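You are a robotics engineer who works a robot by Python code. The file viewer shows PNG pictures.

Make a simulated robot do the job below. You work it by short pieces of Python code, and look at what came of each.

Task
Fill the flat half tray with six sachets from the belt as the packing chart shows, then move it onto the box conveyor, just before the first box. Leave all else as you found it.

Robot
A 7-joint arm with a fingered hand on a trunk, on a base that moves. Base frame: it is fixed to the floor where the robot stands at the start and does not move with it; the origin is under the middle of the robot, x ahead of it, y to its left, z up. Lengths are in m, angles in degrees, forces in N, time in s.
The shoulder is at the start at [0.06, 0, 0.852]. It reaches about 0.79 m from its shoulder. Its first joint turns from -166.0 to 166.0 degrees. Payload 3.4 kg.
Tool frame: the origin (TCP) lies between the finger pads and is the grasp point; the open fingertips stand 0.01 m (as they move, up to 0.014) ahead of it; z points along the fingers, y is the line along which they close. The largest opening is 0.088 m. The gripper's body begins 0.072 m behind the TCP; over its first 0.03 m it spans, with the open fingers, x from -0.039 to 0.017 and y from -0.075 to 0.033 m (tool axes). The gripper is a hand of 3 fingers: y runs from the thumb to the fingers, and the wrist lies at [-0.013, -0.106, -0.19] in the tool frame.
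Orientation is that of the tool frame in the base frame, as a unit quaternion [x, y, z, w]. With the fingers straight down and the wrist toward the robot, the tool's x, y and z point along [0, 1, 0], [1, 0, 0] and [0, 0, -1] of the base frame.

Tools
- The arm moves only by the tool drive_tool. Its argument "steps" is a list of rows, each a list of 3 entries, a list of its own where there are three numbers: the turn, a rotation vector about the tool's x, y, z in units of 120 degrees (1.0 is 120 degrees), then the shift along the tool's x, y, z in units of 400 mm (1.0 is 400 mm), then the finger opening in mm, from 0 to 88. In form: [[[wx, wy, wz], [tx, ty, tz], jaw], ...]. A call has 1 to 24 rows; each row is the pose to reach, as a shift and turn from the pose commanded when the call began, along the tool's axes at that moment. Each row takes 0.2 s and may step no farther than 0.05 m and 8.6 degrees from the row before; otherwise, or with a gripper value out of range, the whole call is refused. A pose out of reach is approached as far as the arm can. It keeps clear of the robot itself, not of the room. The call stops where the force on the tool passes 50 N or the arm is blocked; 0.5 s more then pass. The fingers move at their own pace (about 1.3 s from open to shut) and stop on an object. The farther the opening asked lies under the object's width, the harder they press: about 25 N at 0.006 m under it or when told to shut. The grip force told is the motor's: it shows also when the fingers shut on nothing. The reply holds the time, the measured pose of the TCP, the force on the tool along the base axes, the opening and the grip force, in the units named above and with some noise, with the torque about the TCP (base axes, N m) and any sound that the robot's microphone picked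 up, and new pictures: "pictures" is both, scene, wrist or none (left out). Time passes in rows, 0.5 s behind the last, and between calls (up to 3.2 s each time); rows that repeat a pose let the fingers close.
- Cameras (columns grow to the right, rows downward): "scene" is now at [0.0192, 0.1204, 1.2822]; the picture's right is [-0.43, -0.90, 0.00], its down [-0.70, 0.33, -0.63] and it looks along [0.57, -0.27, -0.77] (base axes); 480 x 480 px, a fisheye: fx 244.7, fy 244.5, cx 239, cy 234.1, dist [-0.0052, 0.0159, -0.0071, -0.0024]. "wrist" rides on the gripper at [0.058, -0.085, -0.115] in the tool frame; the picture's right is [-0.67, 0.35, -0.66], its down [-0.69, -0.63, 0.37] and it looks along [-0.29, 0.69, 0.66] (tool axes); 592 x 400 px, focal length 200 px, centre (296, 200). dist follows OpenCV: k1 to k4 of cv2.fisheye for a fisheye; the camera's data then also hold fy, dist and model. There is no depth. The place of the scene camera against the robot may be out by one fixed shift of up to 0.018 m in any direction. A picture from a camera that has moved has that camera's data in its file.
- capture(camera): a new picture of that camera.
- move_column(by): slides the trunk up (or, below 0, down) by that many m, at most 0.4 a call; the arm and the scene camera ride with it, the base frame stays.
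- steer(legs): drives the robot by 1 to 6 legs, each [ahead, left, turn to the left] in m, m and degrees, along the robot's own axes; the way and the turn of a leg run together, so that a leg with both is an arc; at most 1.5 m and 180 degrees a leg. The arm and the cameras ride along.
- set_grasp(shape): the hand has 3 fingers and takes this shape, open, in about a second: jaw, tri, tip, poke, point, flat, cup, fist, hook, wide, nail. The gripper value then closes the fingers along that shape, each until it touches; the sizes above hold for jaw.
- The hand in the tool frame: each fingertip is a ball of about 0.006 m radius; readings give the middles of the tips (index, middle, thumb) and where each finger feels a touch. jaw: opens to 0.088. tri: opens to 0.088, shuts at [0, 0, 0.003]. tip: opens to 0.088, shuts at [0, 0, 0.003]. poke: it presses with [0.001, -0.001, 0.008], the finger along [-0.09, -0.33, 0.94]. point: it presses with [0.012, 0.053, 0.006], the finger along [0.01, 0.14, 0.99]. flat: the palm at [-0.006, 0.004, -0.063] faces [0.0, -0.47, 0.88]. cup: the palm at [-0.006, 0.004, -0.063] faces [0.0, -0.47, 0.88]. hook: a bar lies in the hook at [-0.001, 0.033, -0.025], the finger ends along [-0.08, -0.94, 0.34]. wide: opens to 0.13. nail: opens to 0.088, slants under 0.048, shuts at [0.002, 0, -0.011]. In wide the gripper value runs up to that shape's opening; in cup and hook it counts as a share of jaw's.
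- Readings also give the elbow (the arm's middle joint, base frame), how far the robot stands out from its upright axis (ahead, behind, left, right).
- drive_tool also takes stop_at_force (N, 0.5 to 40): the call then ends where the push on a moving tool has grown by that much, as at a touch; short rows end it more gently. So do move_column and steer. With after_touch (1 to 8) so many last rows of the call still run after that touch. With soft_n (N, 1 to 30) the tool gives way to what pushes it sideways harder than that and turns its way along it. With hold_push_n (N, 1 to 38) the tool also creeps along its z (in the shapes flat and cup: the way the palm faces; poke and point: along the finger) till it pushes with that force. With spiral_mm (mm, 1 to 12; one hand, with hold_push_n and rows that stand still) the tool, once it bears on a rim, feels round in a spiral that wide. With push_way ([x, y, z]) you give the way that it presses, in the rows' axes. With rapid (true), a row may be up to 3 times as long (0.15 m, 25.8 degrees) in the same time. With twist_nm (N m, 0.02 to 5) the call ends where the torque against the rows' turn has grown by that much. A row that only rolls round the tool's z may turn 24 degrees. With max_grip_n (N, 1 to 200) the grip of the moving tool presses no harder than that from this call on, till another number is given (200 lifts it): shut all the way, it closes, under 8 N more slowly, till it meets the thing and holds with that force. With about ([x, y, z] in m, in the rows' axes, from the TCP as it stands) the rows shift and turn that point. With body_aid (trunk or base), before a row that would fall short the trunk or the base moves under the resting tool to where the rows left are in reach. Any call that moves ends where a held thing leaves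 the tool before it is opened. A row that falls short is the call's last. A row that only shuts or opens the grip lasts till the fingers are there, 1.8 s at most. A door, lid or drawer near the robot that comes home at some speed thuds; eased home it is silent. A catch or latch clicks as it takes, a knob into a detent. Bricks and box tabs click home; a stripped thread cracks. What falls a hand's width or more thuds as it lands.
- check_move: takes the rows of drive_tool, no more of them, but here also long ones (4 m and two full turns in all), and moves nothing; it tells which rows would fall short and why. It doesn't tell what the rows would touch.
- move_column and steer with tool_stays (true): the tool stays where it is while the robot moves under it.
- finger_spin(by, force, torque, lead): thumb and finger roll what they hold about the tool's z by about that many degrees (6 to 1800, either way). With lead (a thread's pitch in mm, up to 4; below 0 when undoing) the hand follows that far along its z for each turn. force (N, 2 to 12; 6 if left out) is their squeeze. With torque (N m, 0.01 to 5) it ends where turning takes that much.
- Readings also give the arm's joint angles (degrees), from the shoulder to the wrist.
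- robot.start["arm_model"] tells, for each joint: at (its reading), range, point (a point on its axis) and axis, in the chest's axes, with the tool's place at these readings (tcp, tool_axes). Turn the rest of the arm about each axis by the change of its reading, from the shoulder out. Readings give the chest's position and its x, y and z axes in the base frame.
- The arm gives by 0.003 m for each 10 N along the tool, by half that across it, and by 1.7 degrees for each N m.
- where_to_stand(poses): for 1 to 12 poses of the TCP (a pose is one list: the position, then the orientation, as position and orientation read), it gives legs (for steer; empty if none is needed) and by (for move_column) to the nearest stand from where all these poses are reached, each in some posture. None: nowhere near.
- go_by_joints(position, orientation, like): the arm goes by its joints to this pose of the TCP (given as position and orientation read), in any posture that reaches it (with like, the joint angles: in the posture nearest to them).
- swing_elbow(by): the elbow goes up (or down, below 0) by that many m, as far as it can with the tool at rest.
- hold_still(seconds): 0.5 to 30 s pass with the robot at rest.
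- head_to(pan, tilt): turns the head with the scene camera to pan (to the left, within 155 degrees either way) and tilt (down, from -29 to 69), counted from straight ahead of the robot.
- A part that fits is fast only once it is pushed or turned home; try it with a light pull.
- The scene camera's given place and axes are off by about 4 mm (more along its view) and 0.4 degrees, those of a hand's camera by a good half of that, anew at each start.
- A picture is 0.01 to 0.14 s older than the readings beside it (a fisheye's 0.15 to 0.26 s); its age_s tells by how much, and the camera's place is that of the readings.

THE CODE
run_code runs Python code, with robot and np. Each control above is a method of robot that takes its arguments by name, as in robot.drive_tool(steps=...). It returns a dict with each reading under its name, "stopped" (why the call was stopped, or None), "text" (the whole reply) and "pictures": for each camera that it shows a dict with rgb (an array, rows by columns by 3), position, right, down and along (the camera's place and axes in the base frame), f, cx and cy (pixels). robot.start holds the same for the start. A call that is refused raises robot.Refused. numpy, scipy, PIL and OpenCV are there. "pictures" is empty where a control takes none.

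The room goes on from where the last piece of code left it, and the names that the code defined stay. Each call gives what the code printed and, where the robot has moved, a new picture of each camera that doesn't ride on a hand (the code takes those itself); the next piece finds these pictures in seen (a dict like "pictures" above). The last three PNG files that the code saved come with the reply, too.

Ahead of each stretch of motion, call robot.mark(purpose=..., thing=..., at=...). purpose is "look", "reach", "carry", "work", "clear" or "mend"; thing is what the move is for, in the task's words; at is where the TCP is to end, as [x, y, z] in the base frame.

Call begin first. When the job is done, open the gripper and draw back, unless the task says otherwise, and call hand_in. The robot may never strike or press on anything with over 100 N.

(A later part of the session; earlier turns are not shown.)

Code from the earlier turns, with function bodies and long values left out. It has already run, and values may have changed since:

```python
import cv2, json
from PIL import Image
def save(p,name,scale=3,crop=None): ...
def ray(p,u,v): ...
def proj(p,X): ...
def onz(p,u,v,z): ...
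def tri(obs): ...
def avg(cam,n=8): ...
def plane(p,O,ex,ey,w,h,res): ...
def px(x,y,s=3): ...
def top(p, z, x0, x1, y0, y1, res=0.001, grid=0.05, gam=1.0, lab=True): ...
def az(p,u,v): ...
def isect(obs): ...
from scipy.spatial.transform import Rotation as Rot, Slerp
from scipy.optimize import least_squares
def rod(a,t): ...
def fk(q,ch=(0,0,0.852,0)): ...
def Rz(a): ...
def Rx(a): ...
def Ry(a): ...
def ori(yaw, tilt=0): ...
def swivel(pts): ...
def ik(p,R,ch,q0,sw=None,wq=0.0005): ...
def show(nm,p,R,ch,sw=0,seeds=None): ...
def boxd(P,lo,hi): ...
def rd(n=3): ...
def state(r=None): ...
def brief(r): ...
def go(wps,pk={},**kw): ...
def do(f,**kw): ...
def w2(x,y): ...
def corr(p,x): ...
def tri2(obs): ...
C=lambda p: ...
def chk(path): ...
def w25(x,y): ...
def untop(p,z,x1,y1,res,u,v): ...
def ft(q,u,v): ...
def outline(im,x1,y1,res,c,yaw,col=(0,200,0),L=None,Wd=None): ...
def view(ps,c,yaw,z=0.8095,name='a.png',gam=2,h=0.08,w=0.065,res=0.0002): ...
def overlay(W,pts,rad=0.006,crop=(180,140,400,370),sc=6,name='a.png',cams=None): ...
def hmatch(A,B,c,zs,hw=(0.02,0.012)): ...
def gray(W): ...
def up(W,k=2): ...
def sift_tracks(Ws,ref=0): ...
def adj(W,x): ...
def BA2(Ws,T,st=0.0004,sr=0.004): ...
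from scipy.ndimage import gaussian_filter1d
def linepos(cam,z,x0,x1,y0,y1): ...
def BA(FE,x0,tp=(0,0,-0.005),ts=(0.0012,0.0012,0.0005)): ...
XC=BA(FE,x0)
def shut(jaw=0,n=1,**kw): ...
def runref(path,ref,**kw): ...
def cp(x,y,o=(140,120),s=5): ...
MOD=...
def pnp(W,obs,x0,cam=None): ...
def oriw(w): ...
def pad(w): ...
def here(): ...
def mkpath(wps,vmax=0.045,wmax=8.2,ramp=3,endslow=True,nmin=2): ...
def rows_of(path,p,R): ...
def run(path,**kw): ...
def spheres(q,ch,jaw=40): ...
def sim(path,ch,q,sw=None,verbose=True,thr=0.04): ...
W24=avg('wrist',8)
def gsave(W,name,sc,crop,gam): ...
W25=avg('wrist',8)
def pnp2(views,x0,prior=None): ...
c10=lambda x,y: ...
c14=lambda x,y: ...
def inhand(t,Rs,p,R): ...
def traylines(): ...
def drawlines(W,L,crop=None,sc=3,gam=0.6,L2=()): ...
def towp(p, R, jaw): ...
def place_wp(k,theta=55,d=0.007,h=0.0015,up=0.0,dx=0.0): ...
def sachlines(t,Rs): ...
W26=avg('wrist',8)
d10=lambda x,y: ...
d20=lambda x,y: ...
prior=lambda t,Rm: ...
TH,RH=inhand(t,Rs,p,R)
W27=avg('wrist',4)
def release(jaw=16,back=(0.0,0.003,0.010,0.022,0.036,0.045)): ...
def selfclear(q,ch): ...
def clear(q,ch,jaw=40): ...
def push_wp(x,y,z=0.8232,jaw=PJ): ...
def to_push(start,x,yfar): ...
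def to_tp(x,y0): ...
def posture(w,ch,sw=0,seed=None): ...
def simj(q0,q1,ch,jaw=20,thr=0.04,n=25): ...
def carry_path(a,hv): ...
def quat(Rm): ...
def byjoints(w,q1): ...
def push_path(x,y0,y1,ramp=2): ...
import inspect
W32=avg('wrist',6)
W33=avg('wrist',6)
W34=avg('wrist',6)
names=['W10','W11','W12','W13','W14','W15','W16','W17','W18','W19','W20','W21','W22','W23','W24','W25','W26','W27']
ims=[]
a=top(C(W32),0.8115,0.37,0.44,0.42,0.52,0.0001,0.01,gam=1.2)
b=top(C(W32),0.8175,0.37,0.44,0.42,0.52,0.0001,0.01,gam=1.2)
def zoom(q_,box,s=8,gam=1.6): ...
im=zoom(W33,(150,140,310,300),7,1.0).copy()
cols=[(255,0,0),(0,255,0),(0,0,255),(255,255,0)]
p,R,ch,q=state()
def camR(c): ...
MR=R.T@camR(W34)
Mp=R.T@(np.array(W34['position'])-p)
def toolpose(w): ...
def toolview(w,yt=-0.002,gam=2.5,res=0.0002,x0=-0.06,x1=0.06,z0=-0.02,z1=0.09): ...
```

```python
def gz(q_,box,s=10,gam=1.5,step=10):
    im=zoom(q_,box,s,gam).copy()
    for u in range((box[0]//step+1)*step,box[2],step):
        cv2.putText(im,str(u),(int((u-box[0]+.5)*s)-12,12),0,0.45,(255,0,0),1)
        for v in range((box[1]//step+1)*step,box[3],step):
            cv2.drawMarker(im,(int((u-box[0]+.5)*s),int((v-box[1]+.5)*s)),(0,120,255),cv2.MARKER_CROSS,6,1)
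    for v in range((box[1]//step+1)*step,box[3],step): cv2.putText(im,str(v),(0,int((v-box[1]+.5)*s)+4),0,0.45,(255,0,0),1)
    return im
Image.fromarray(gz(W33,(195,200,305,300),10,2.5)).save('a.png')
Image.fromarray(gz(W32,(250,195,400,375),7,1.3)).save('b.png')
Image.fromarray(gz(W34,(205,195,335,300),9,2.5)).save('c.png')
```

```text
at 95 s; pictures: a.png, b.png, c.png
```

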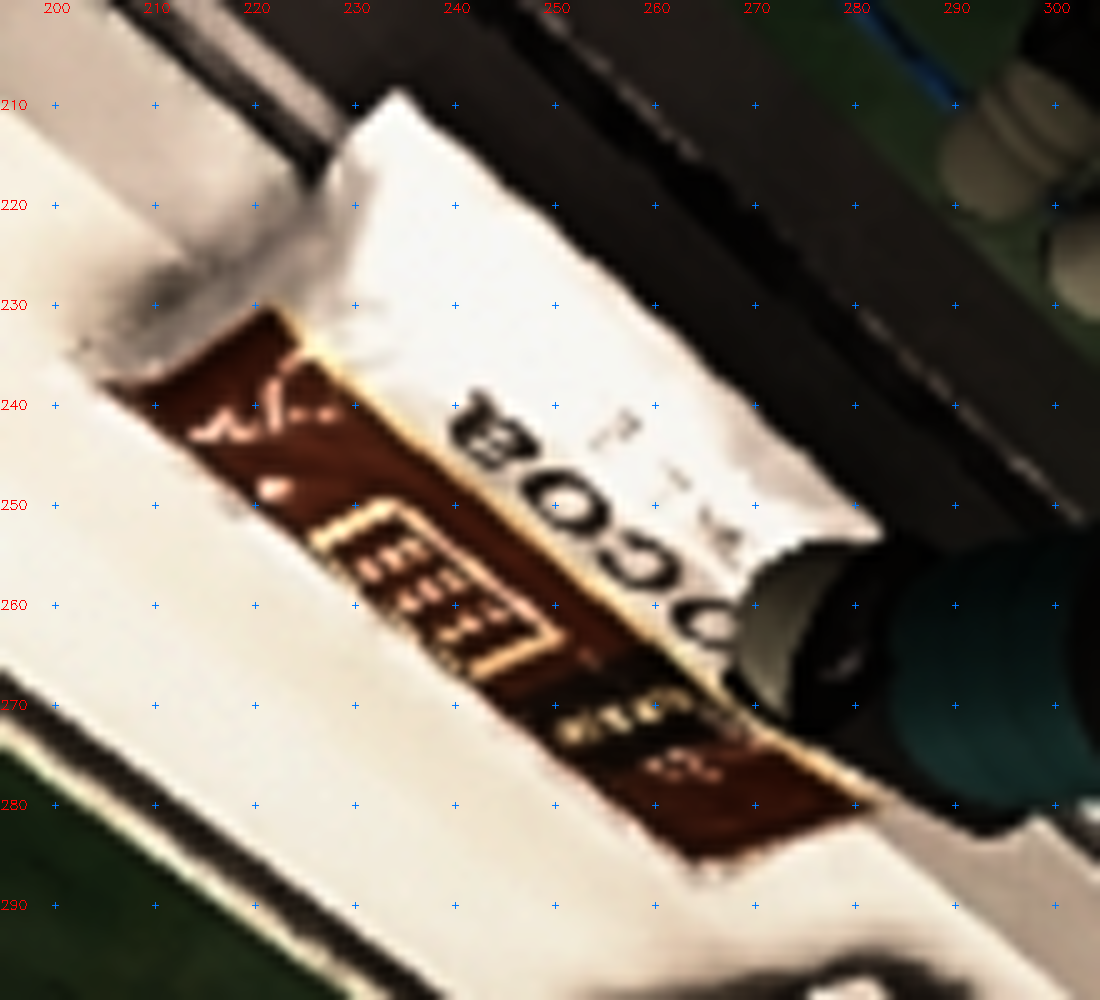

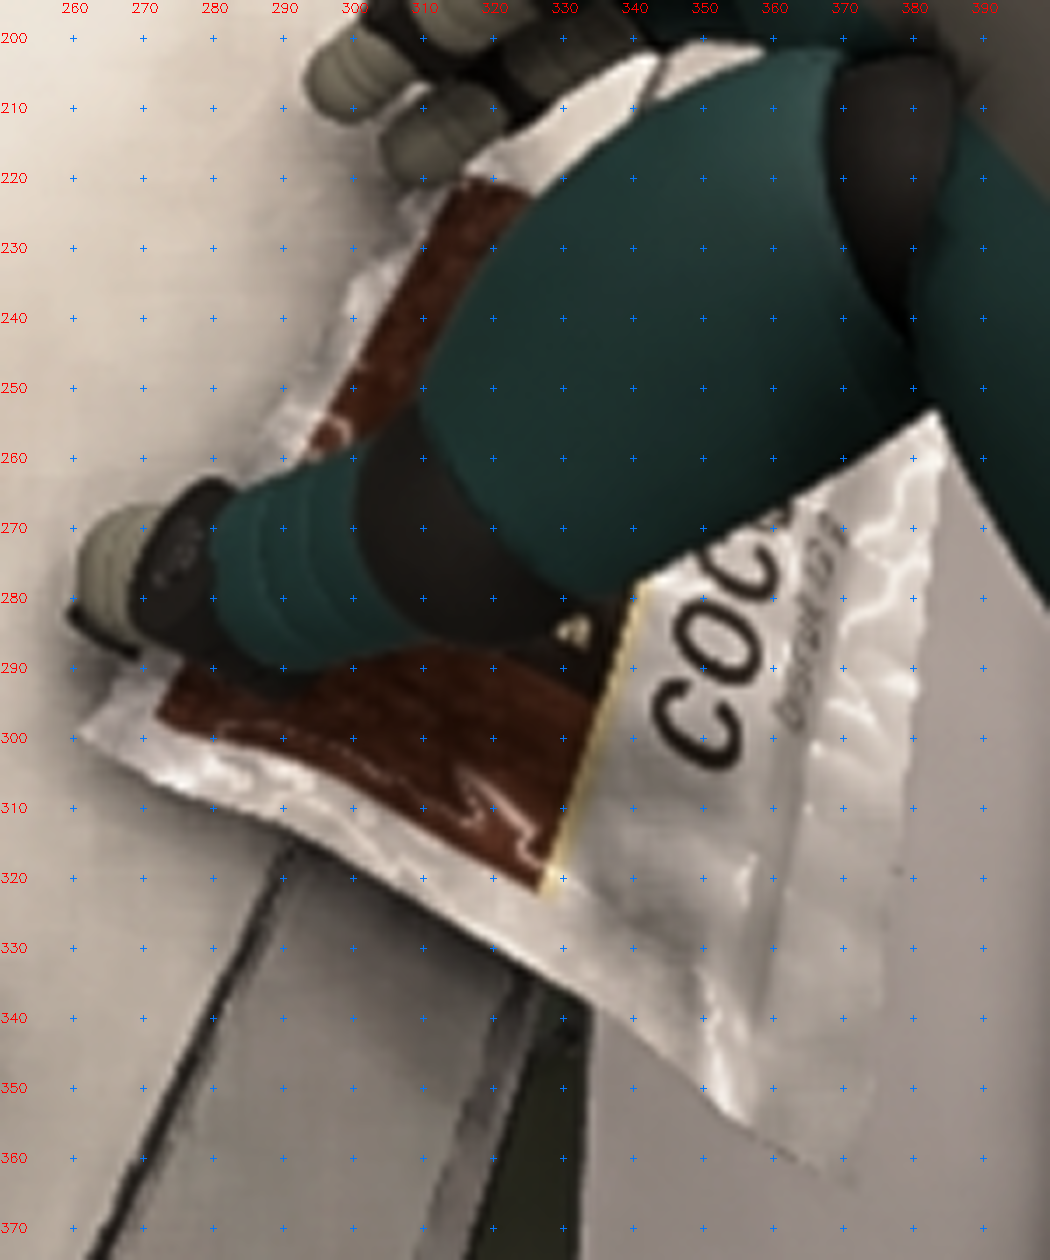

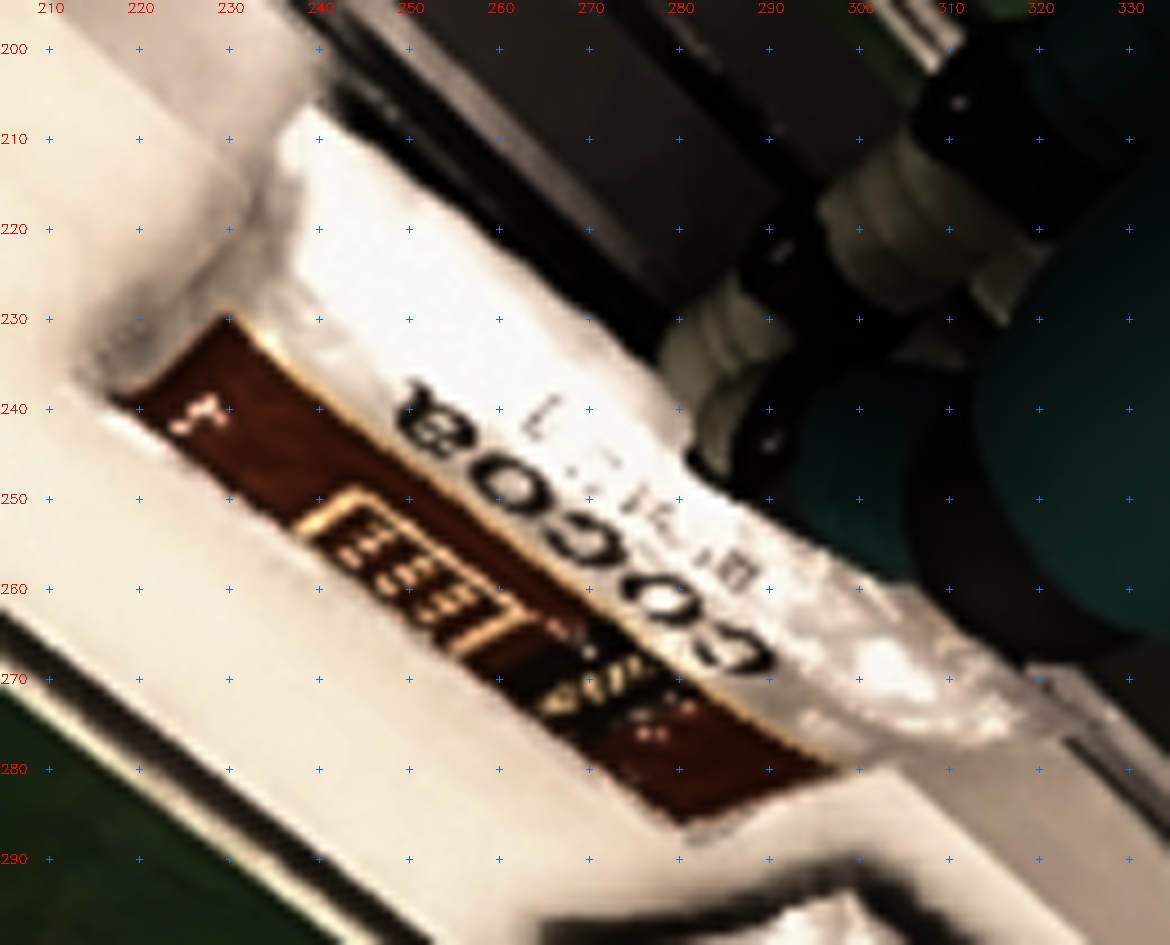

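```python
o32={'y1':(271.5,297.3),'y2':(327,322.3),'y3':(315.5,220),'c1':(260.5,299.7),'c4':(372,364)}
o33={'y1':(264.5,286.3),'y2':(282,280.3),'y3':(204.3,237.8),'y4':(222,230),'c3':(234.3,208),'l2':(233.5,249.3),'l3':(251,263),'c2':(200.8,234.5)}
o34={'y1':(280,286.5),'y2':(298.5,280),'y3':(216,238.8),'y4':(230,229),'c3':(239,205.7),'l2':(244,248.6),'l3':(264,263),'c2':(211.5,236)}
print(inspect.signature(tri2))
def tri_(cs,us):
    f=lambda X: np.concatenate([proj(c,X[None])[0]-np.array(u) for c,u in zip(cs,us)])
    o=least_squares(f,[0.45,0.47,0.82]); return o.x,o.fun
for k in ['y1','y2','y3']: print(k,*[a.round(4) for a in tri_([C(W32),C(W33)],[o32[k],o33[k]])])
for nm_,w_,o_ in [('32',W32,o32),('33',W33,o33),('34',W34,o34)]:
    t,Rs=pnp2([(C(w_),o_,1)],np.array([0.457,0.47,0.816,0,0,0.]))
    print(nm_,t.round(4),Rot.from_matrix(Rs).as_euler('xyz',degrees=True).round(1))
t,Rs=pnp2([(C(W32),o32,1),(C(W33),o33,1)],np.array([0.457,0.47,0.816,0,0,0.]));print(t.round(4),Rot.from_matrix(Rs).as_euler('xyz',degrees=True).round(1))
print(C(W32)['position'],C(W33)['position'])
```

```text
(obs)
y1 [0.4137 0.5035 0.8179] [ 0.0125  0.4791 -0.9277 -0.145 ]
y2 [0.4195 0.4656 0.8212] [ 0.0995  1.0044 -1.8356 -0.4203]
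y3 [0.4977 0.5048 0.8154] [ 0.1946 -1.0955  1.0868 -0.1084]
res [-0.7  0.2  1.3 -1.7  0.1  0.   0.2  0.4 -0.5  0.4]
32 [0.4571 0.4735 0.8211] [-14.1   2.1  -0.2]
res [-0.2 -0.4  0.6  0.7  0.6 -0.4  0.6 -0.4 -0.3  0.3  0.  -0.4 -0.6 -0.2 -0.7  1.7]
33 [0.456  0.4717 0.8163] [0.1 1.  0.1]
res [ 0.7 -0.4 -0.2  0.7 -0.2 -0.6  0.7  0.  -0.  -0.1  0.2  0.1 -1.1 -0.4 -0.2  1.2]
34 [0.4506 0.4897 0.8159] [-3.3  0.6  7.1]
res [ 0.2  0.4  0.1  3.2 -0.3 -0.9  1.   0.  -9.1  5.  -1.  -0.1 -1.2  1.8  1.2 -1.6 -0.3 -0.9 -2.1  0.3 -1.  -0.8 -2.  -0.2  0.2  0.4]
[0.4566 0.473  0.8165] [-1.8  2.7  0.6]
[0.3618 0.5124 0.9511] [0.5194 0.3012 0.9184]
at 95 s; pictures: none, as the robot has not moved
```

```python
p,R,ch,q=state(); x=0.452
wps=[here(),[0.458,0.436,0.824,-88,-83,6,0],[x,0.432,0.862,-60,-60,28,0],[x,0.49,0.868,-12,-33,52,0],push_wp(x,0.540,0.852),push_wp(x,0.549,0.835),push_wp(x,0.549)]
pa=mkpath(wps); print(len(pa)); q2=sim(pa,ch,q,thr=0.03); print(np.round(pa,3)); print(chk(pa)['text'])
pb=mkpath([push_wp(x,0.549),push_wp(x,0.5125)],vmax=0.009,ramp=2); sim(pb,ch,q2,thr=0.03)
```

```text
17
 rows 17 bad 0 qend [-53.  41.  -5.  76. -24.  21.  70.] qmin [-53.  23.  -8.  75. -24.  21.  68.] qmax [-12.  41.  16.  94.  51.  45.  90.] maxstep [4. 5. 3. 4. 7. 2. 6.] elbow [0.15 0.23 1.09]
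  near: {'belt': (0.001, 'tip'), 'rail_far': (0.029, 'tip')}
[[  0.458   0.436   0.824 -88.101 -83.096   5.802   0.007]
 [  0.457   0.435   0.832 -84.122 -79.431  11.246   0.   ]
 [  0.455   0.433   0.843 -78.05  -74.051  17.134   0.   ]
 [  0.454   0.432   0.852 -71.826 -68.848  21.329   0.   ]
 [  0.452   0.432   0.859 -65.419 -63.872  24.864   0.   ]
 [  0.452   0.432   0.862 -58.799 -59.184  28.749   0.   ]
 [  0.452   0.435   0.864 -51.987 -54.778  32.754   0.   ]
 [  0.452   0.44    0.865 -45.036 -50.595  36.499   0.   ]
 [  0.452   0.448   0.866 -37.979 -46.594  40.04    0.   ]
 [  0.452   0.458   0.867 -30.844 -42.733  43.434   0.   ]
 [  0.452   0.47    0.868 -23.656 -38.971  46.733   0.   ]
 [  0.452   0.482   0.868 -16.439 -35.266  49.993   0.   ]
 [  0.452   0.495   0.868  -9.2   -31.602  53.243   0.   ]
 [  0.452   0.509   0.865  -1.887 -28.09   56.364   0.   ]
 [  0.452   0.529   0.858   5.461 -24.653  59.42    0.   ]
 [  0.452   0.549   0.838   6.874 -24.     60.      0.   ]
 [  0.452   0.549   0.823   6.874 -24.     60.      0.   ]]
check: every row is in reach
fingertips at the last pose, as now bent (base frame): [[0.451, 0.555, 0.822], [0.455, 0.543, 0.817], [0.448, 0.549, 0.821]]
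every row is in reach
fingertips at the last pose, as now bent (base frame): [[0.451, 0.555, 0.822], [0.455, 0.543, 0.817], [0.448, 0.549, 0.821]]
 rows 6 bad 0 qend [-50.  35.  -5.  85. -24.  16.  69.] qmin [-53.  35.  -5.  76. -24.  16.  69.] qmax [-50.  41.  -5.  85. -24.  21.  70.] maxstep [1. 1. 0. 2. 0. 1. 0.] elbow [0.14 0.21 1.11]
  near: {'belt': (0.001, 'tip')}
at 95 s; pictures: scene
```

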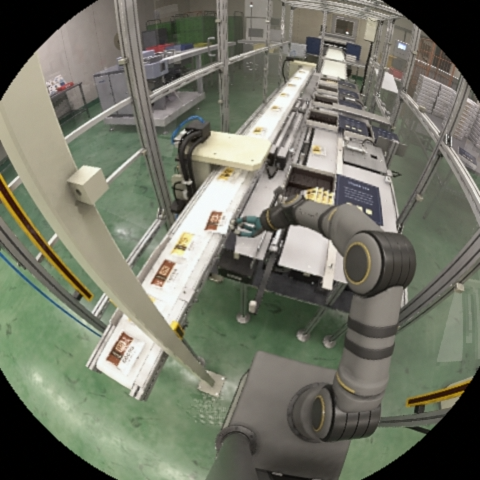

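```python
path=np.vstack([pa[:-1],push_wp(x,0.549,0.828),push_wp(x,0.547),mkpath([push_wp(x,0.547),push_wp(x,0.5125)],vmax=0.009,ramp=2)]); print(len(path)); print(np.round(path[-9:],4))
assert len(path)<=24
robot.mark(purpose='mend',thing='cocoa sachet',at=[x,0.510,0.823])
r=run(path)
W35=avg('wrist',6)
view([W35],(0.452,0.47),0.0,z=0.8165)
Image.fromarray(gz(W35,(250,195,400,375),7,1.3)).save('b.png')
print(linepos(C(W35),0.8105,0.385,0.40,0.474,0.496),linepos(C(W32),0.8105,0.385,0.40,0.474,0.496))
```

```text
23
[[  0.452    0.529    0.858    5.4614 -24.6528  59.4197   0.    ]
 [  0.452    0.5485   0.838    6.8737 -24.      60.       0.    ]
 [  0.452    0.549    0.828    6.8737 -24.      60.       0.    ]
 [  0.452    0.547    0.8232   6.8737 -24.      60.       0.    ]
 [  0.452    0.5427   0.8232   6.8737 -24.      60.       0.    ]
 [  0.452    0.5341   0.8232   6.8737 -24.      60.       0.    ]
 [  0.452    0.5254   0.8232   6.8737 -24.      60.       0.    ]
 [  0.452    0.5168   0.8232   6.8737 -24.      60.       0.    ]
 [  0.452    0.5125   0.8232   6.8737 -24.      60.       0.    ]]
t 100.3 pos [0.4504, 0.5118, 0.823] q [0.65, 0.731, 0.155, -0.138] F [-0.3, 0.8, 0.9] w 0.0604 gf 0.1 stopped None
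   joints [-50.2, 35.1, -5.6, 85.6, -23.8, 16.1, 68.5] elbow [0.145, 0.2142, 1.1152] chest [-0.0344, 0.0803, 0.9208] base [-0.034, 0.078, -0.3]
   >> touch: [-, [-0.0126, 0.0364, 0.009], -]
   >> joints allow a turn about the tool's z of: [60.0, -110.0]
0.4852 0.486
at 100 s; pictures: scene, a.png, b.png
```

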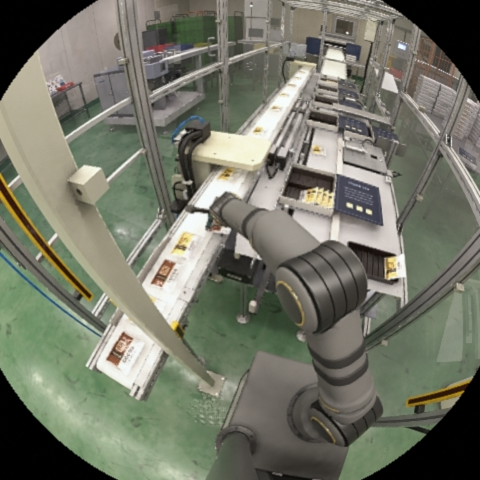

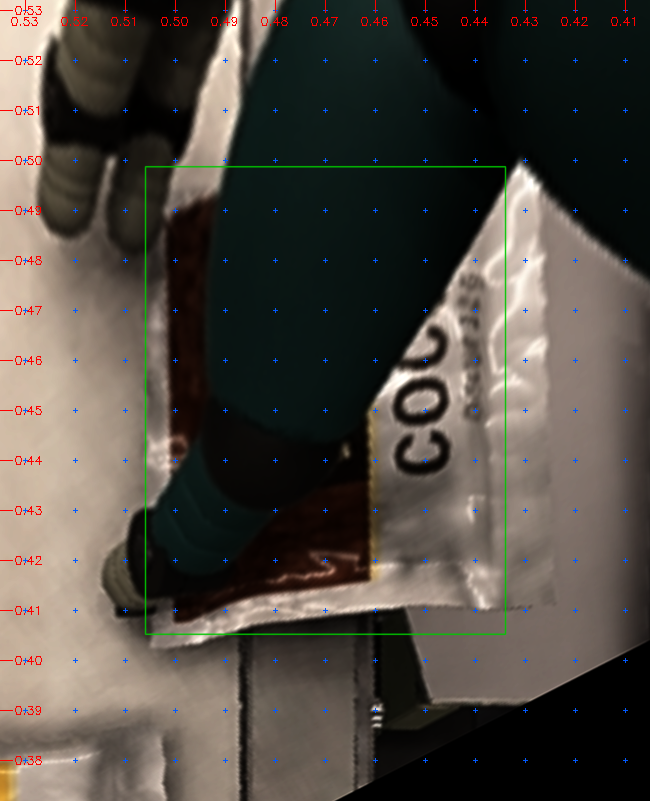

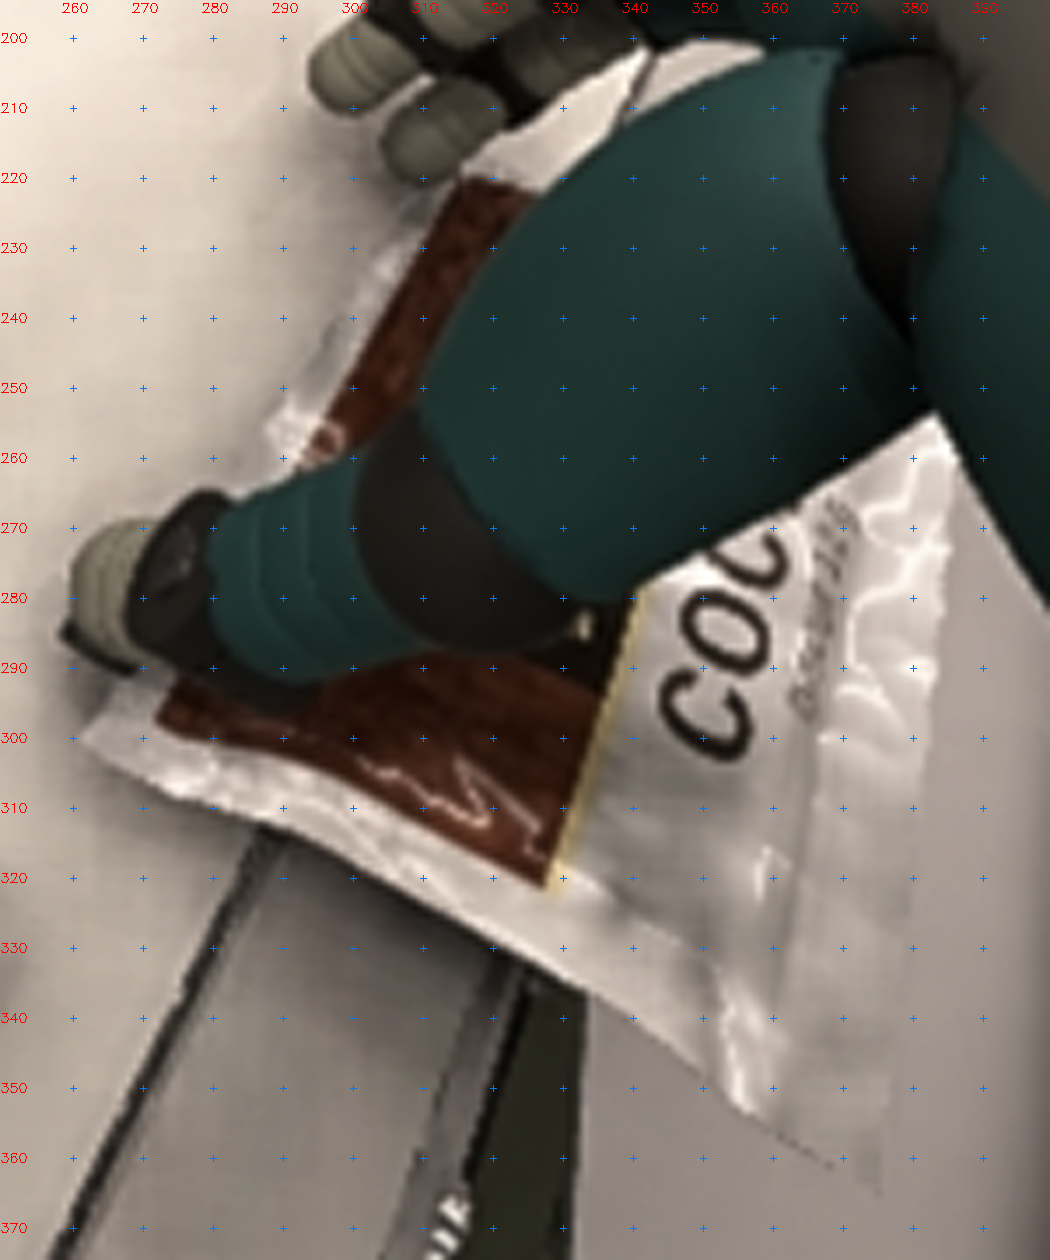

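```python
o35={'y1':(271.7,297.8),'y2':(327.5,321.8),'y3':(315.3,219.8),'c1':(261,300.5),'c4':(375,365)}
t,Rs=pnp2([(C(W35),o35,1)],np.array([0.457,0.47,0.816,0,0,0.])); print(t.round(4),Rot.from_matrix(Rs).as_euler('xyz',degrees=True).round(1))
for w_ in (W32,W35):
    print(linepos(C(w_),0.810,0.385,0.40,0.474,0.496),linepos(C(w_),0.810,0.395,0.405,0.4605,0.468), toolpose(w_)[0])
a=top(C(W32),0.810,0.37,0.44,0.42,0.52,0.0001,0.01,gam=1.2)
b=top(C(W35),0.810,0.37,0.44,0.42,0.52,0.0001,0.01,gam=1.2)
Image.fromarray(np.vstack([a,b])).save('a.png')
```

```text
res [-0.5  0.2  2.4 -0.9  0.3  0.1 -0.1  0.3 -0.6  0.2]
[0.45   0.4704 0.8222] [-14.7   3.    0.3]
0.4859 0.462 [0.4563 0.5154 0.8244]
0.4851 0.46140000000000003 [0.4498 0.5122 0.8235]
at 100 s; pictures: a.png
```

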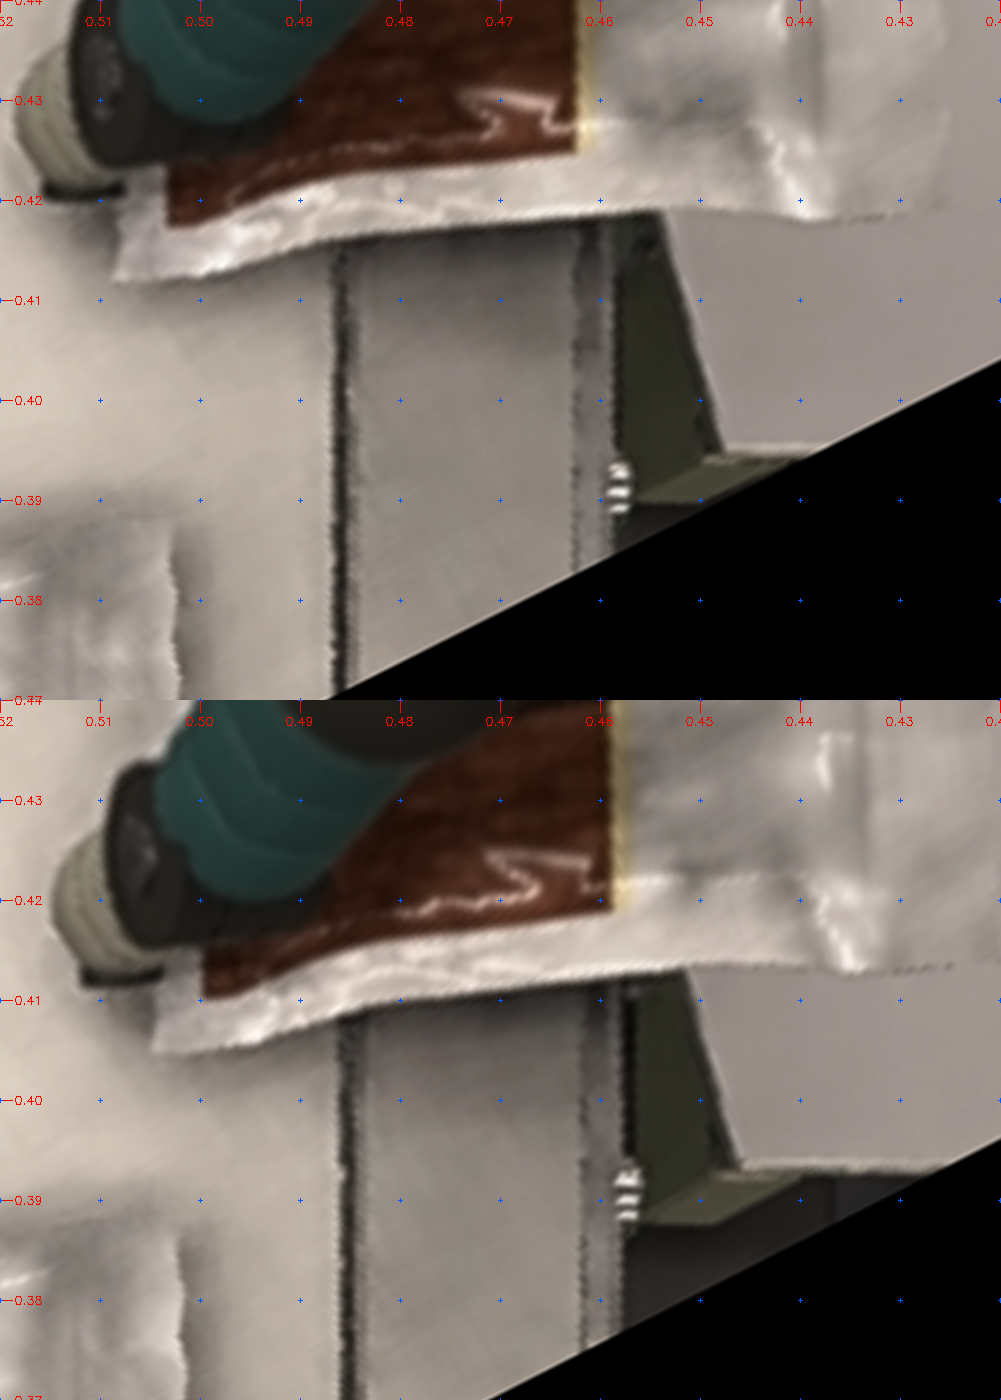

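```python
def to_tp2(x,push=0.001):
    h=np.array(here(),float); d=lambda dy,dz: h+np.array([0,dy,dz,0,0,0,0])
    pre=[d(-push,0),d(-push,0.002),d(0.0005,0.006)] if push else [d(0,0.002),d(0.001,0.006)]
    rest=mkpath([pre[-1],d(0.002,0.016),[x,0.488,0.866,-8,-30,50,0],[x,0.425,0.868,-52,-56,40,0],[x,0.401,0.838,-82,-77,34,0],[x,0.408,0.8195,-90,-83,34,0]])
    return np.vstack([pre,rest])
p,R,ch,q=state(); path=to_tp2(0.4515); print(len(path)); print(np.round(path[:6],4)); sim(path,ch,q,thr=0.025)
t_=chk(path)['text']; assert 'every row' in t_
robot.mark(purpose='reach',thing='cocoa sachet',at=[0.4515,0.448,0.817])
r=run(path)
W36=avg('wrist',6)
view([W36],(0.45,0.468),0.3,z=0.8163)
Image.fromarray(gz(W36,(195,200,305,300),10,2.5)).save('b.png')
```

```text
20
[[  0.4504   0.5108   0.823    6.8737 -24.      60.       0.    ]
 [  0.4504   0.5108   0.825    6.8737 -24.      60.       0.    ]
 [  0.4504   0.5123   0.829    6.8737 -24.      60.       0.    ]
 [  0.4504   0.5134   0.843    6.6511 -24.0833  59.8191   0.    ]
 [  0.4509   0.5049   0.8572   1.9066 -25.8975  56.1484   0.    ]
 [  0.4514   0.4925   0.865   -5.28   -28.7976  51.3218   0.    ]]
 rows 20 bad 0 qend [-11.  35.  12.  94.  53.  47.  74.] qmin [-50.  22.  -8.  84. -24.  16.  67.] qmax [-11.  35.  12.  97.  53.  47.  88.] maxstep [4. 3. 2. 2. 7. 3. 5.] elbow [0.2  0.12 1.11]
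  near: {'belt': (0.001, 'tip'), 'table': (0.022, 'pip'), 'sideguide': (0.013, 'pip')}
check: every row is in reach
fingertips at the last pose, as now bent (base frame): [[0.458, 0.408, 0.784], [0.444, 0.408, 0.783], [0.453, 0.417, 0.854]]
t 104.8 pos [0.4537, 0.4082, 0.8186] q [0.75, 0.0, 0.0, -0.662] F [0.0, 0.6, 0.6] w 0.0352 gf 0.1 stopped None
   joints [-10.7, 35.8, 12.6, 93.3, 52.1, 47.0, 74.2] elbow [0.2022, 0.1184, 1.1128] chest [-0.0342, 0.08, 0.9208] base [-0.034, 0.078, -0.3]
   >> joints allow a turn about the tool's z of: [110.0, -30.0]
at 105 s; pictures: scene, a.png, b.png
```

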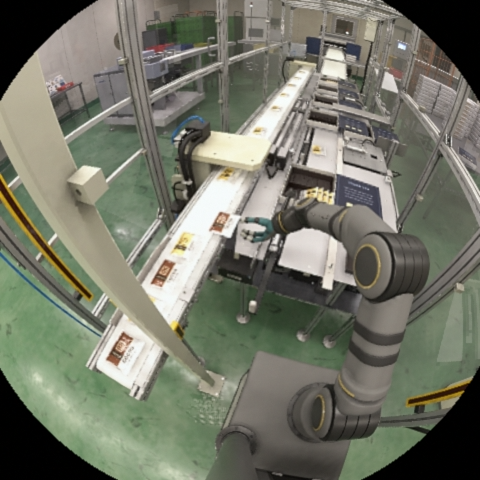

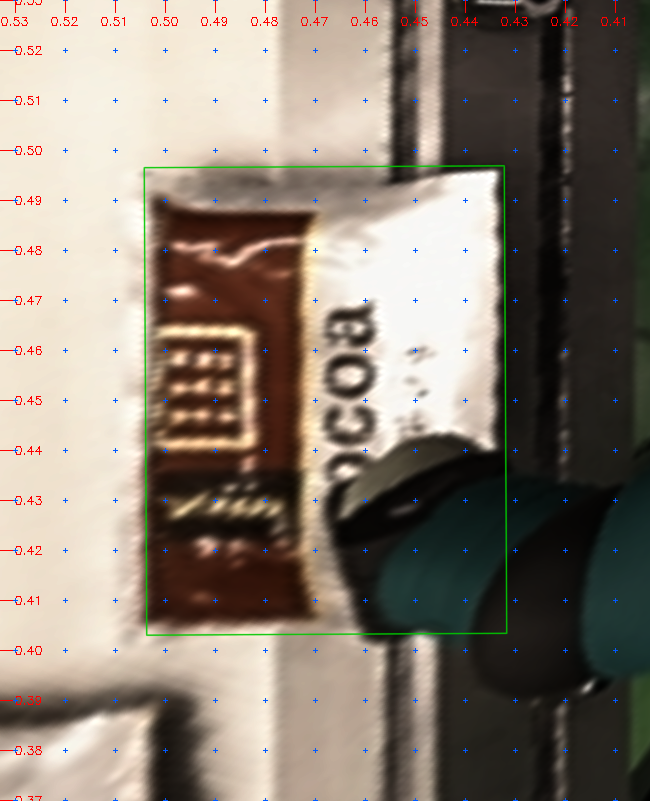

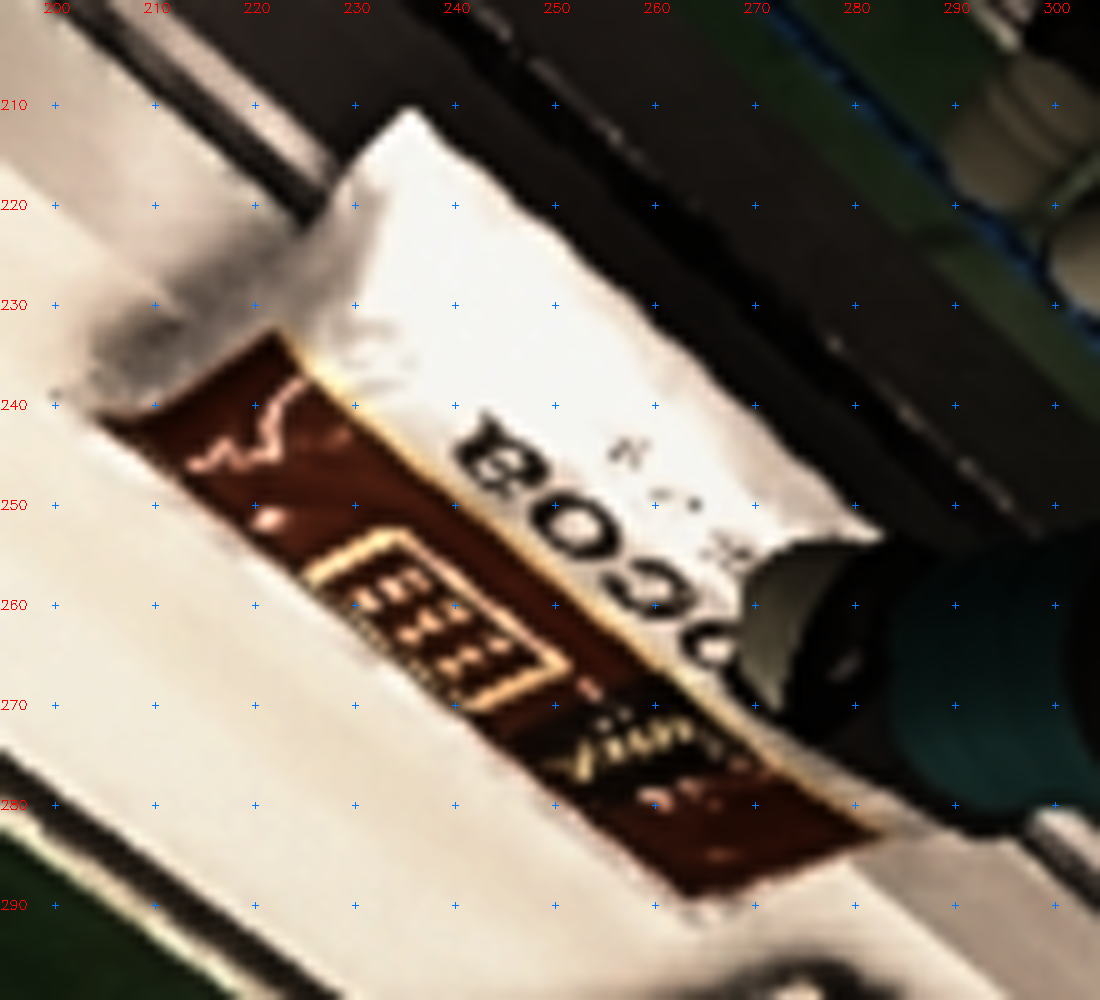

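```python
o36={'y1':(264,289.7),'y2':(282.7,283),'y3':(203.5,241.2),'y4':(222.3,232.3),'c3':(235.6,210),'l2':(233.8,252.2),'l3':(251.5,266),'c2':(200,238.5)}
t,Rs=pnp2([(C(W36),o36,1)],np.array([0.45,0.47,0.816,0,0,0.])); print(t.round(4),Rot.from_matrix(Rs).as_euler('xyz',degrees=True).round(1))
def edges(w,x0,x1):
    out=[]
    for z,y0,y1 in [(0.810,0.478,0.492),(0.810,0.457,0.467),(0.806,0.452,0.461)]:
        im=top(C(w),z,x0,x1,y0,y1,0.0001,0).astype(float).mean(2).mean(0); g=np.gradient(gaussian_filter1d(im,3)); out.append(round(y1-g[8:-8].argmin()*0.0001-0.0008,4))
    return out
print(edges(W33,0.51,0.525),edges(W36,0.505,0.52)); print(toolpose(W36)[0],here())
```

```text
res [-0.  -0.2  0.5  0.6  0.6 -0.4  0.8 -0.2 -0.3  0.2 -0.  -0.5 -0.8 -0.3 -0.8  1.1]
[0.4489 0.4706 0.8159] [ 0.5  0.9 -0.1]
[np.float64(0.486), np.float64(0.4622), np.float64(0.457)] [np.float64(0.4876), np.float64(0.4637), np.float64(0.4585)]
[0.4542 0.4093 0.8205] [np.float64(0.4537), np.float64(0.4082), np.float64(0.8186), np.float64(-90.0), np.float64(-83.0), np.float64(34.0), np.float64(0.0)]
at 105 s; pictures: none, as the robot has not moved
```

```python
rs=[robot.capture(camera='wrist') for _ in range(5)]
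print([k for k in rs[0].keys()])
for r_ in rs: print(r_.get('position'),r_.get('orientation'),r_['pictures']['wrist']['position'],r_['pictures']['wrist']['along'],r_.get('time_s'))
```

```text
['stopped', 'text', 'taken', 'pictures']
None None [0.5123 0.3063 0.9179] [-0.2847  0.5695 -0.7711] None
None None [0.5123 0.3063 0.9179] [-0.2847  0.5695 -0.7711] None
None None [0.5123 0.3063 0.9179] [-0.2847  0.5695 -0.7711] None
None None [0.5123 0.3063 0.9179] [-0.2847  0.5695 -0.7711] None
None None [0.5123 0.3063 0.9179] [-0.2847  0.5695 -0.7711] None
at 105 s; pictures: none, as the robot has not moved
```

```python
pairs=[(W32,(0.4578,0.5139,0.8238),[0.649, 0.731, 0.159, -0.139]),(W33,(0.4583,0.4112,0.8187),[0.738, -0.001, 0.001, -0.674]),(W34,(0.4584,0.4457,0.8186),[0.738, 0.005, -0.005, -0.675]),(W35,(0.4504,0.5118,0.823),[0.65, 0.731, 0.155, -0.138]),(W36,(0.4537,0.4082,0.8186),[0.75, 0.0, 0.0, -0.662])]
Ms=[];Rs_=[]
for w_,p_,q_ in pairs:
    R_=Rot.from_quat(q_).as_matrix(); Ms.append(R_.T@(np.array(w_['position'])-p_)); Rs_.append(R_.T@camR(w_)); print(Ms[-1],Rot.from_matrix(MR.T@Rs_[-1]).as_rotvec()*57.3)
print(rs[0]['text']); print({k:v for k,v in rs[0]['pictures']['wrist'].items() if k!='rgb'}); print(XC)
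```

```text
[ 0.0605 -0.0853 -0.1138] [-0.1461  0.1187 -0.0753]
[ 0.0597 -0.0858 -0.1154] [-0.203  -0.086  -0.0293]
[ 0.0582 -0.0842 -0.114 ] [ 0. -0. -0.]
[ 0.0588 -0.0844 -0.1146] [-0.0698 -0.1877 -0.1902]
[ 0.0586 -0.0859 -0.1134] [-0.0911 -0.1462  0.0062]
taken
{'position': array([0.5123, 0.3063, 0.9179]), 'right': array([-0.6709, -0.6929, -0.2639]), 'down': array([-0.6846,  0.4422,  0.5794]), 'along': array([-0.2847,  0.5695, -0.7711]), 'f': 200.5, 'cx': 296.0, 'cy': 200.0, 'age_s': 0.056}
[ 0.0062 -0.0116 -0.0001  0.0026  0.0013  0.005  -0.0004 -0.0001 -0.005  -0.001  -0.0099 -0.0068]
at 105 s; pictures: none, as the robot has not moved
```

```python
Mp=np.mean(Ms,0); MR=Rot.from_matrix(Rs_).mean().as_matrix()
pt,Rt=toolpose(W36); print(pt)
h=np.array(here(),float); d=np.array([0.4495,0.4503,0.8168])-pt
tgt=h.copy(); tgt[:3]+=d; tgt[6]=0
r=run(mkpath([h,tgt],vmax=0.012))
r=shut(0,1,max_grip_n=3.5); print(r['text'])
W37=avg('wrist',6)
view([W37],(0.449,0.4706),0.0,z=0.8163)
Image.fromarray(gz(W37,(205,180,345,300),8,2.5)).save('b.png'); print(toolpose(W37)[0],edges(W37,0.505,0.52))
```

```text
[0.4533 0.4092 0.8193]
t 106.5 pos [0.4497, 0.4493, 0.8165] q [0.749, 0.001, 0.0, -0.662] F [-0.4, 0.4, 0.1] w 0.0352 gf 0.0 stopped None
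   joints [-15.6, 38.5, 13.1, 89.4, 51.4, 44.0, 78.7] elbow [0.2017, 0.135, 1.1018] chest [-0.0342, 0.08, 0.9208] base [-0.034, 0.078, -0.3]
   >> joints allow a turn about the tool's z of: [100.0, -20.0]
t 108.4 pos [0.4495, 0.4485, 0.8169] q [0.75, 0.001, 0.0, -0.661] F [-0.6, -1.4, 0.1] w 0.0071 gf 3.4 stopped None
   joints [-15.5, 38.4, 13.1, 89.5, 51.4, 44.0, 78.7] elbow [0.2017, 0.135, 1.1018] chest [-0.0347, 0.08, 0.9218] base [-0.034, 0.078, -0.3]
   >> mean force: [0.02, -1.29, 0.0]
   >> touch: [[0.0074, 0.0076, 0.0068], [-0.0093, 0.0031, 0.0026], [0.0007, -0.0061, 0.0026]]
   >> joints allow a turn about the tool's z of: [100.0, -20.0]
   tips [[0.0051, 0.0084, 0.0032], [-0.0092, 0.0078, 0.0028], [0.0003, -0.0115, 0.0017]]
time_s: 108.4
position: [0.4495, 0.4485, 0.8169]
orientation: [0.75, 0.001, 0.0, -0.661]
ft_force: [-0.6, -1.4, 0.1]
mean force: [0.02, -1.29, 0.0]
ft_torque: [-0.02, 0.0, -0.01]
gripper_width: 0.0071
grasp_force: 3.4
shape: wide
fingertips: [[0.0051, 0.0084, 0.0032], [-0.0092, 0.0078, 0.0028], [0.0003, -0.0115, 0.0017]]
touch: [[0.0074, 0.0076, 0.0068], [-0.0093, 0.0031, 0.0026], [0.0007, -0.0061, 0.0026]]
joint angles: [-15.5, 38.4, 13.1, 89.5, 51.4, 44.0, 78.7]
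elbow: [0.2017, 0.135, 1.1018]
joints allow a turn about the tool's z of: [100.0, -20.0]
trunk travel left (down, up): [-0.395, 0.195]
robot x, y, heading: [-0.034, 0.078, -0.3]
stands out: [0.56, 0.269, 0.385, 0.272]
chest position: [-0.0347, 0.08, 0.9218]
chest axes: [[1.0, -0.0038, 0.0001], [0.0038, 1.0, -0.0006], [-0.0001, 0.0006, 1.0]]
head pan, tilt: [20.0, 49.9]
[0.4491 0.4493 0.8178] [np.float64(0.488), np.float64(0.4645), np.float64(0.4592)]
at 108 s; pictures: scene, a.png, b.png
```

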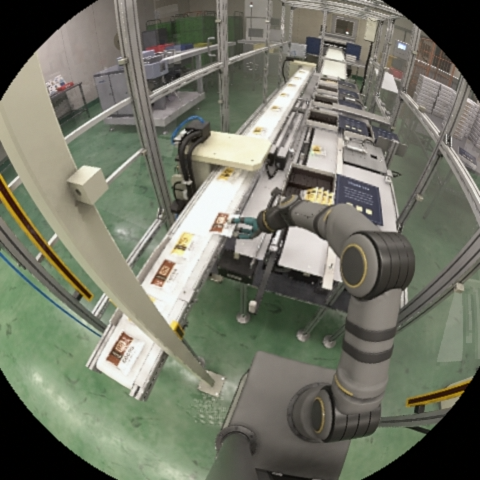

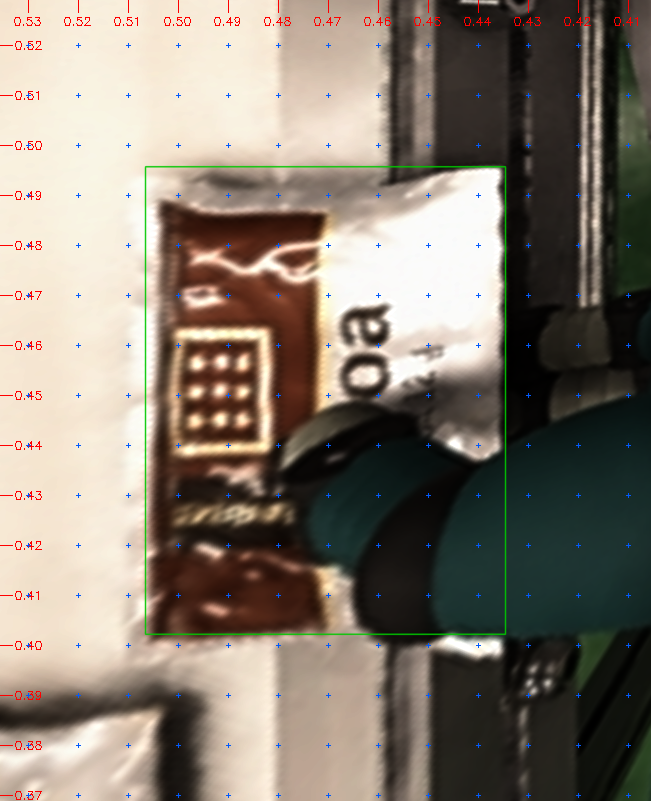

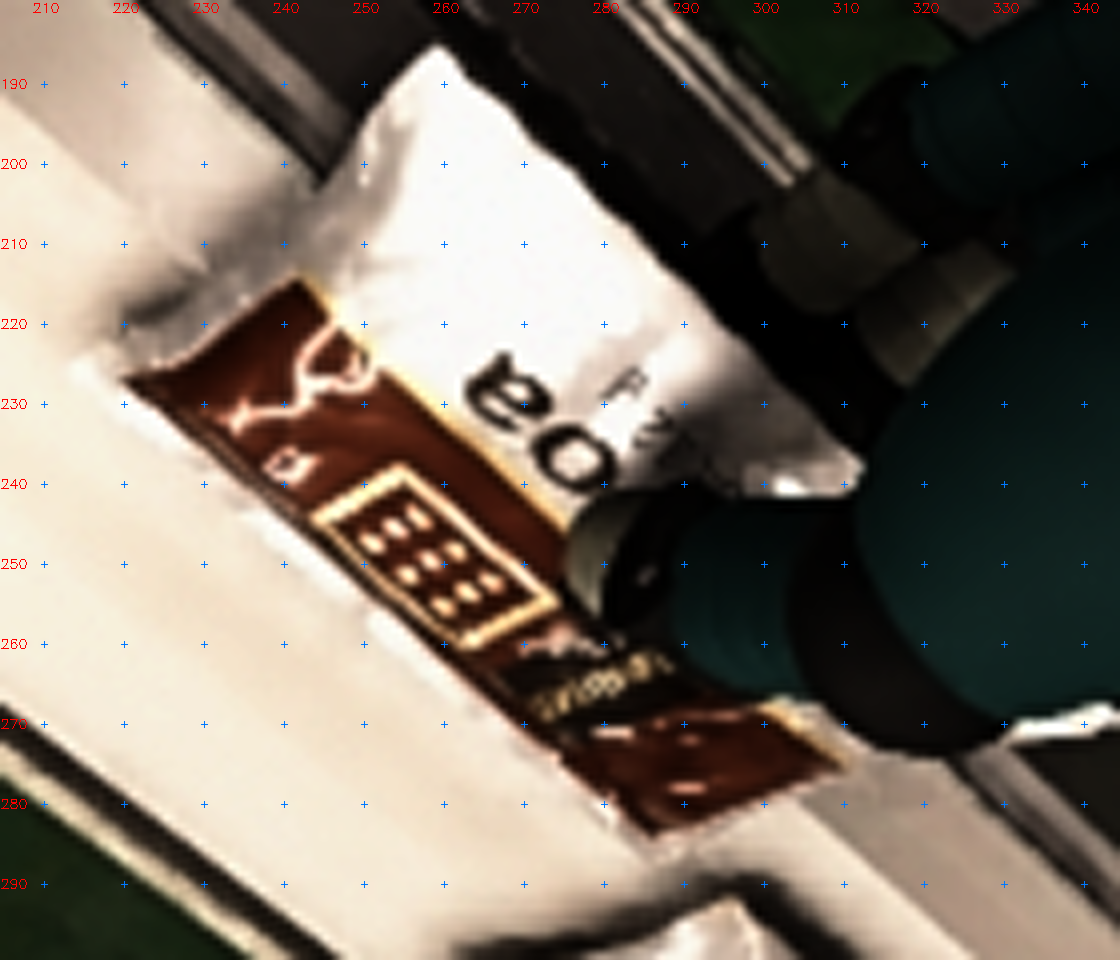

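```python
robot.mark(purpose='carry',thing='cocoa sachet',at=[0.495,-0.07,0.81])
h=np.array(here(),float); tgt=h.copy(); tgt[:3]+=[0,-0.001,0.02]
r=run(mkpath([h,tgt],vmax=0.012,ramp=2)); print(r['fingertips'])
W38=avg('wrist',6); P15=avg('scene',6)
Image.fromarray(gz(W38,(205,175,355,300),8,2.5)).save('b.png')
Image.fromarray(toolview(W38)).save('a.png')
```

```text
t 109.6 pos [0.4484, 0.4491, 0.8365] q [0.748, -0.002, 0.0, -0.664] F [-0.5, 0.2, 0.2] w 0.006 gf 3.3 stopped None
   joints [-15.6, 36.2, 12.8, 89.4, 50.8, 45.8, 80.8] elbow [0.1961, 0.1346, 1.1126] chest [-0.0346, 0.0804, 0.9217] base [-0.0339, 0.078, -0.3]
   >> touch: [[0.0051, 0.0037, 0.003], [-0.009, 0.0035, 0.0031], [-0.0005, -0.0071, 0.0026]]
   >> joints allow a turn about the tool's z of: [100.0, -30.0]
[[0.0051, 0.0084, 0.0032], [-0.0083, 0.007, 0.0026], [0.0003, -0.0115, 0.0017]]
at 110 s; pictures: scene, b.png, a.png
```

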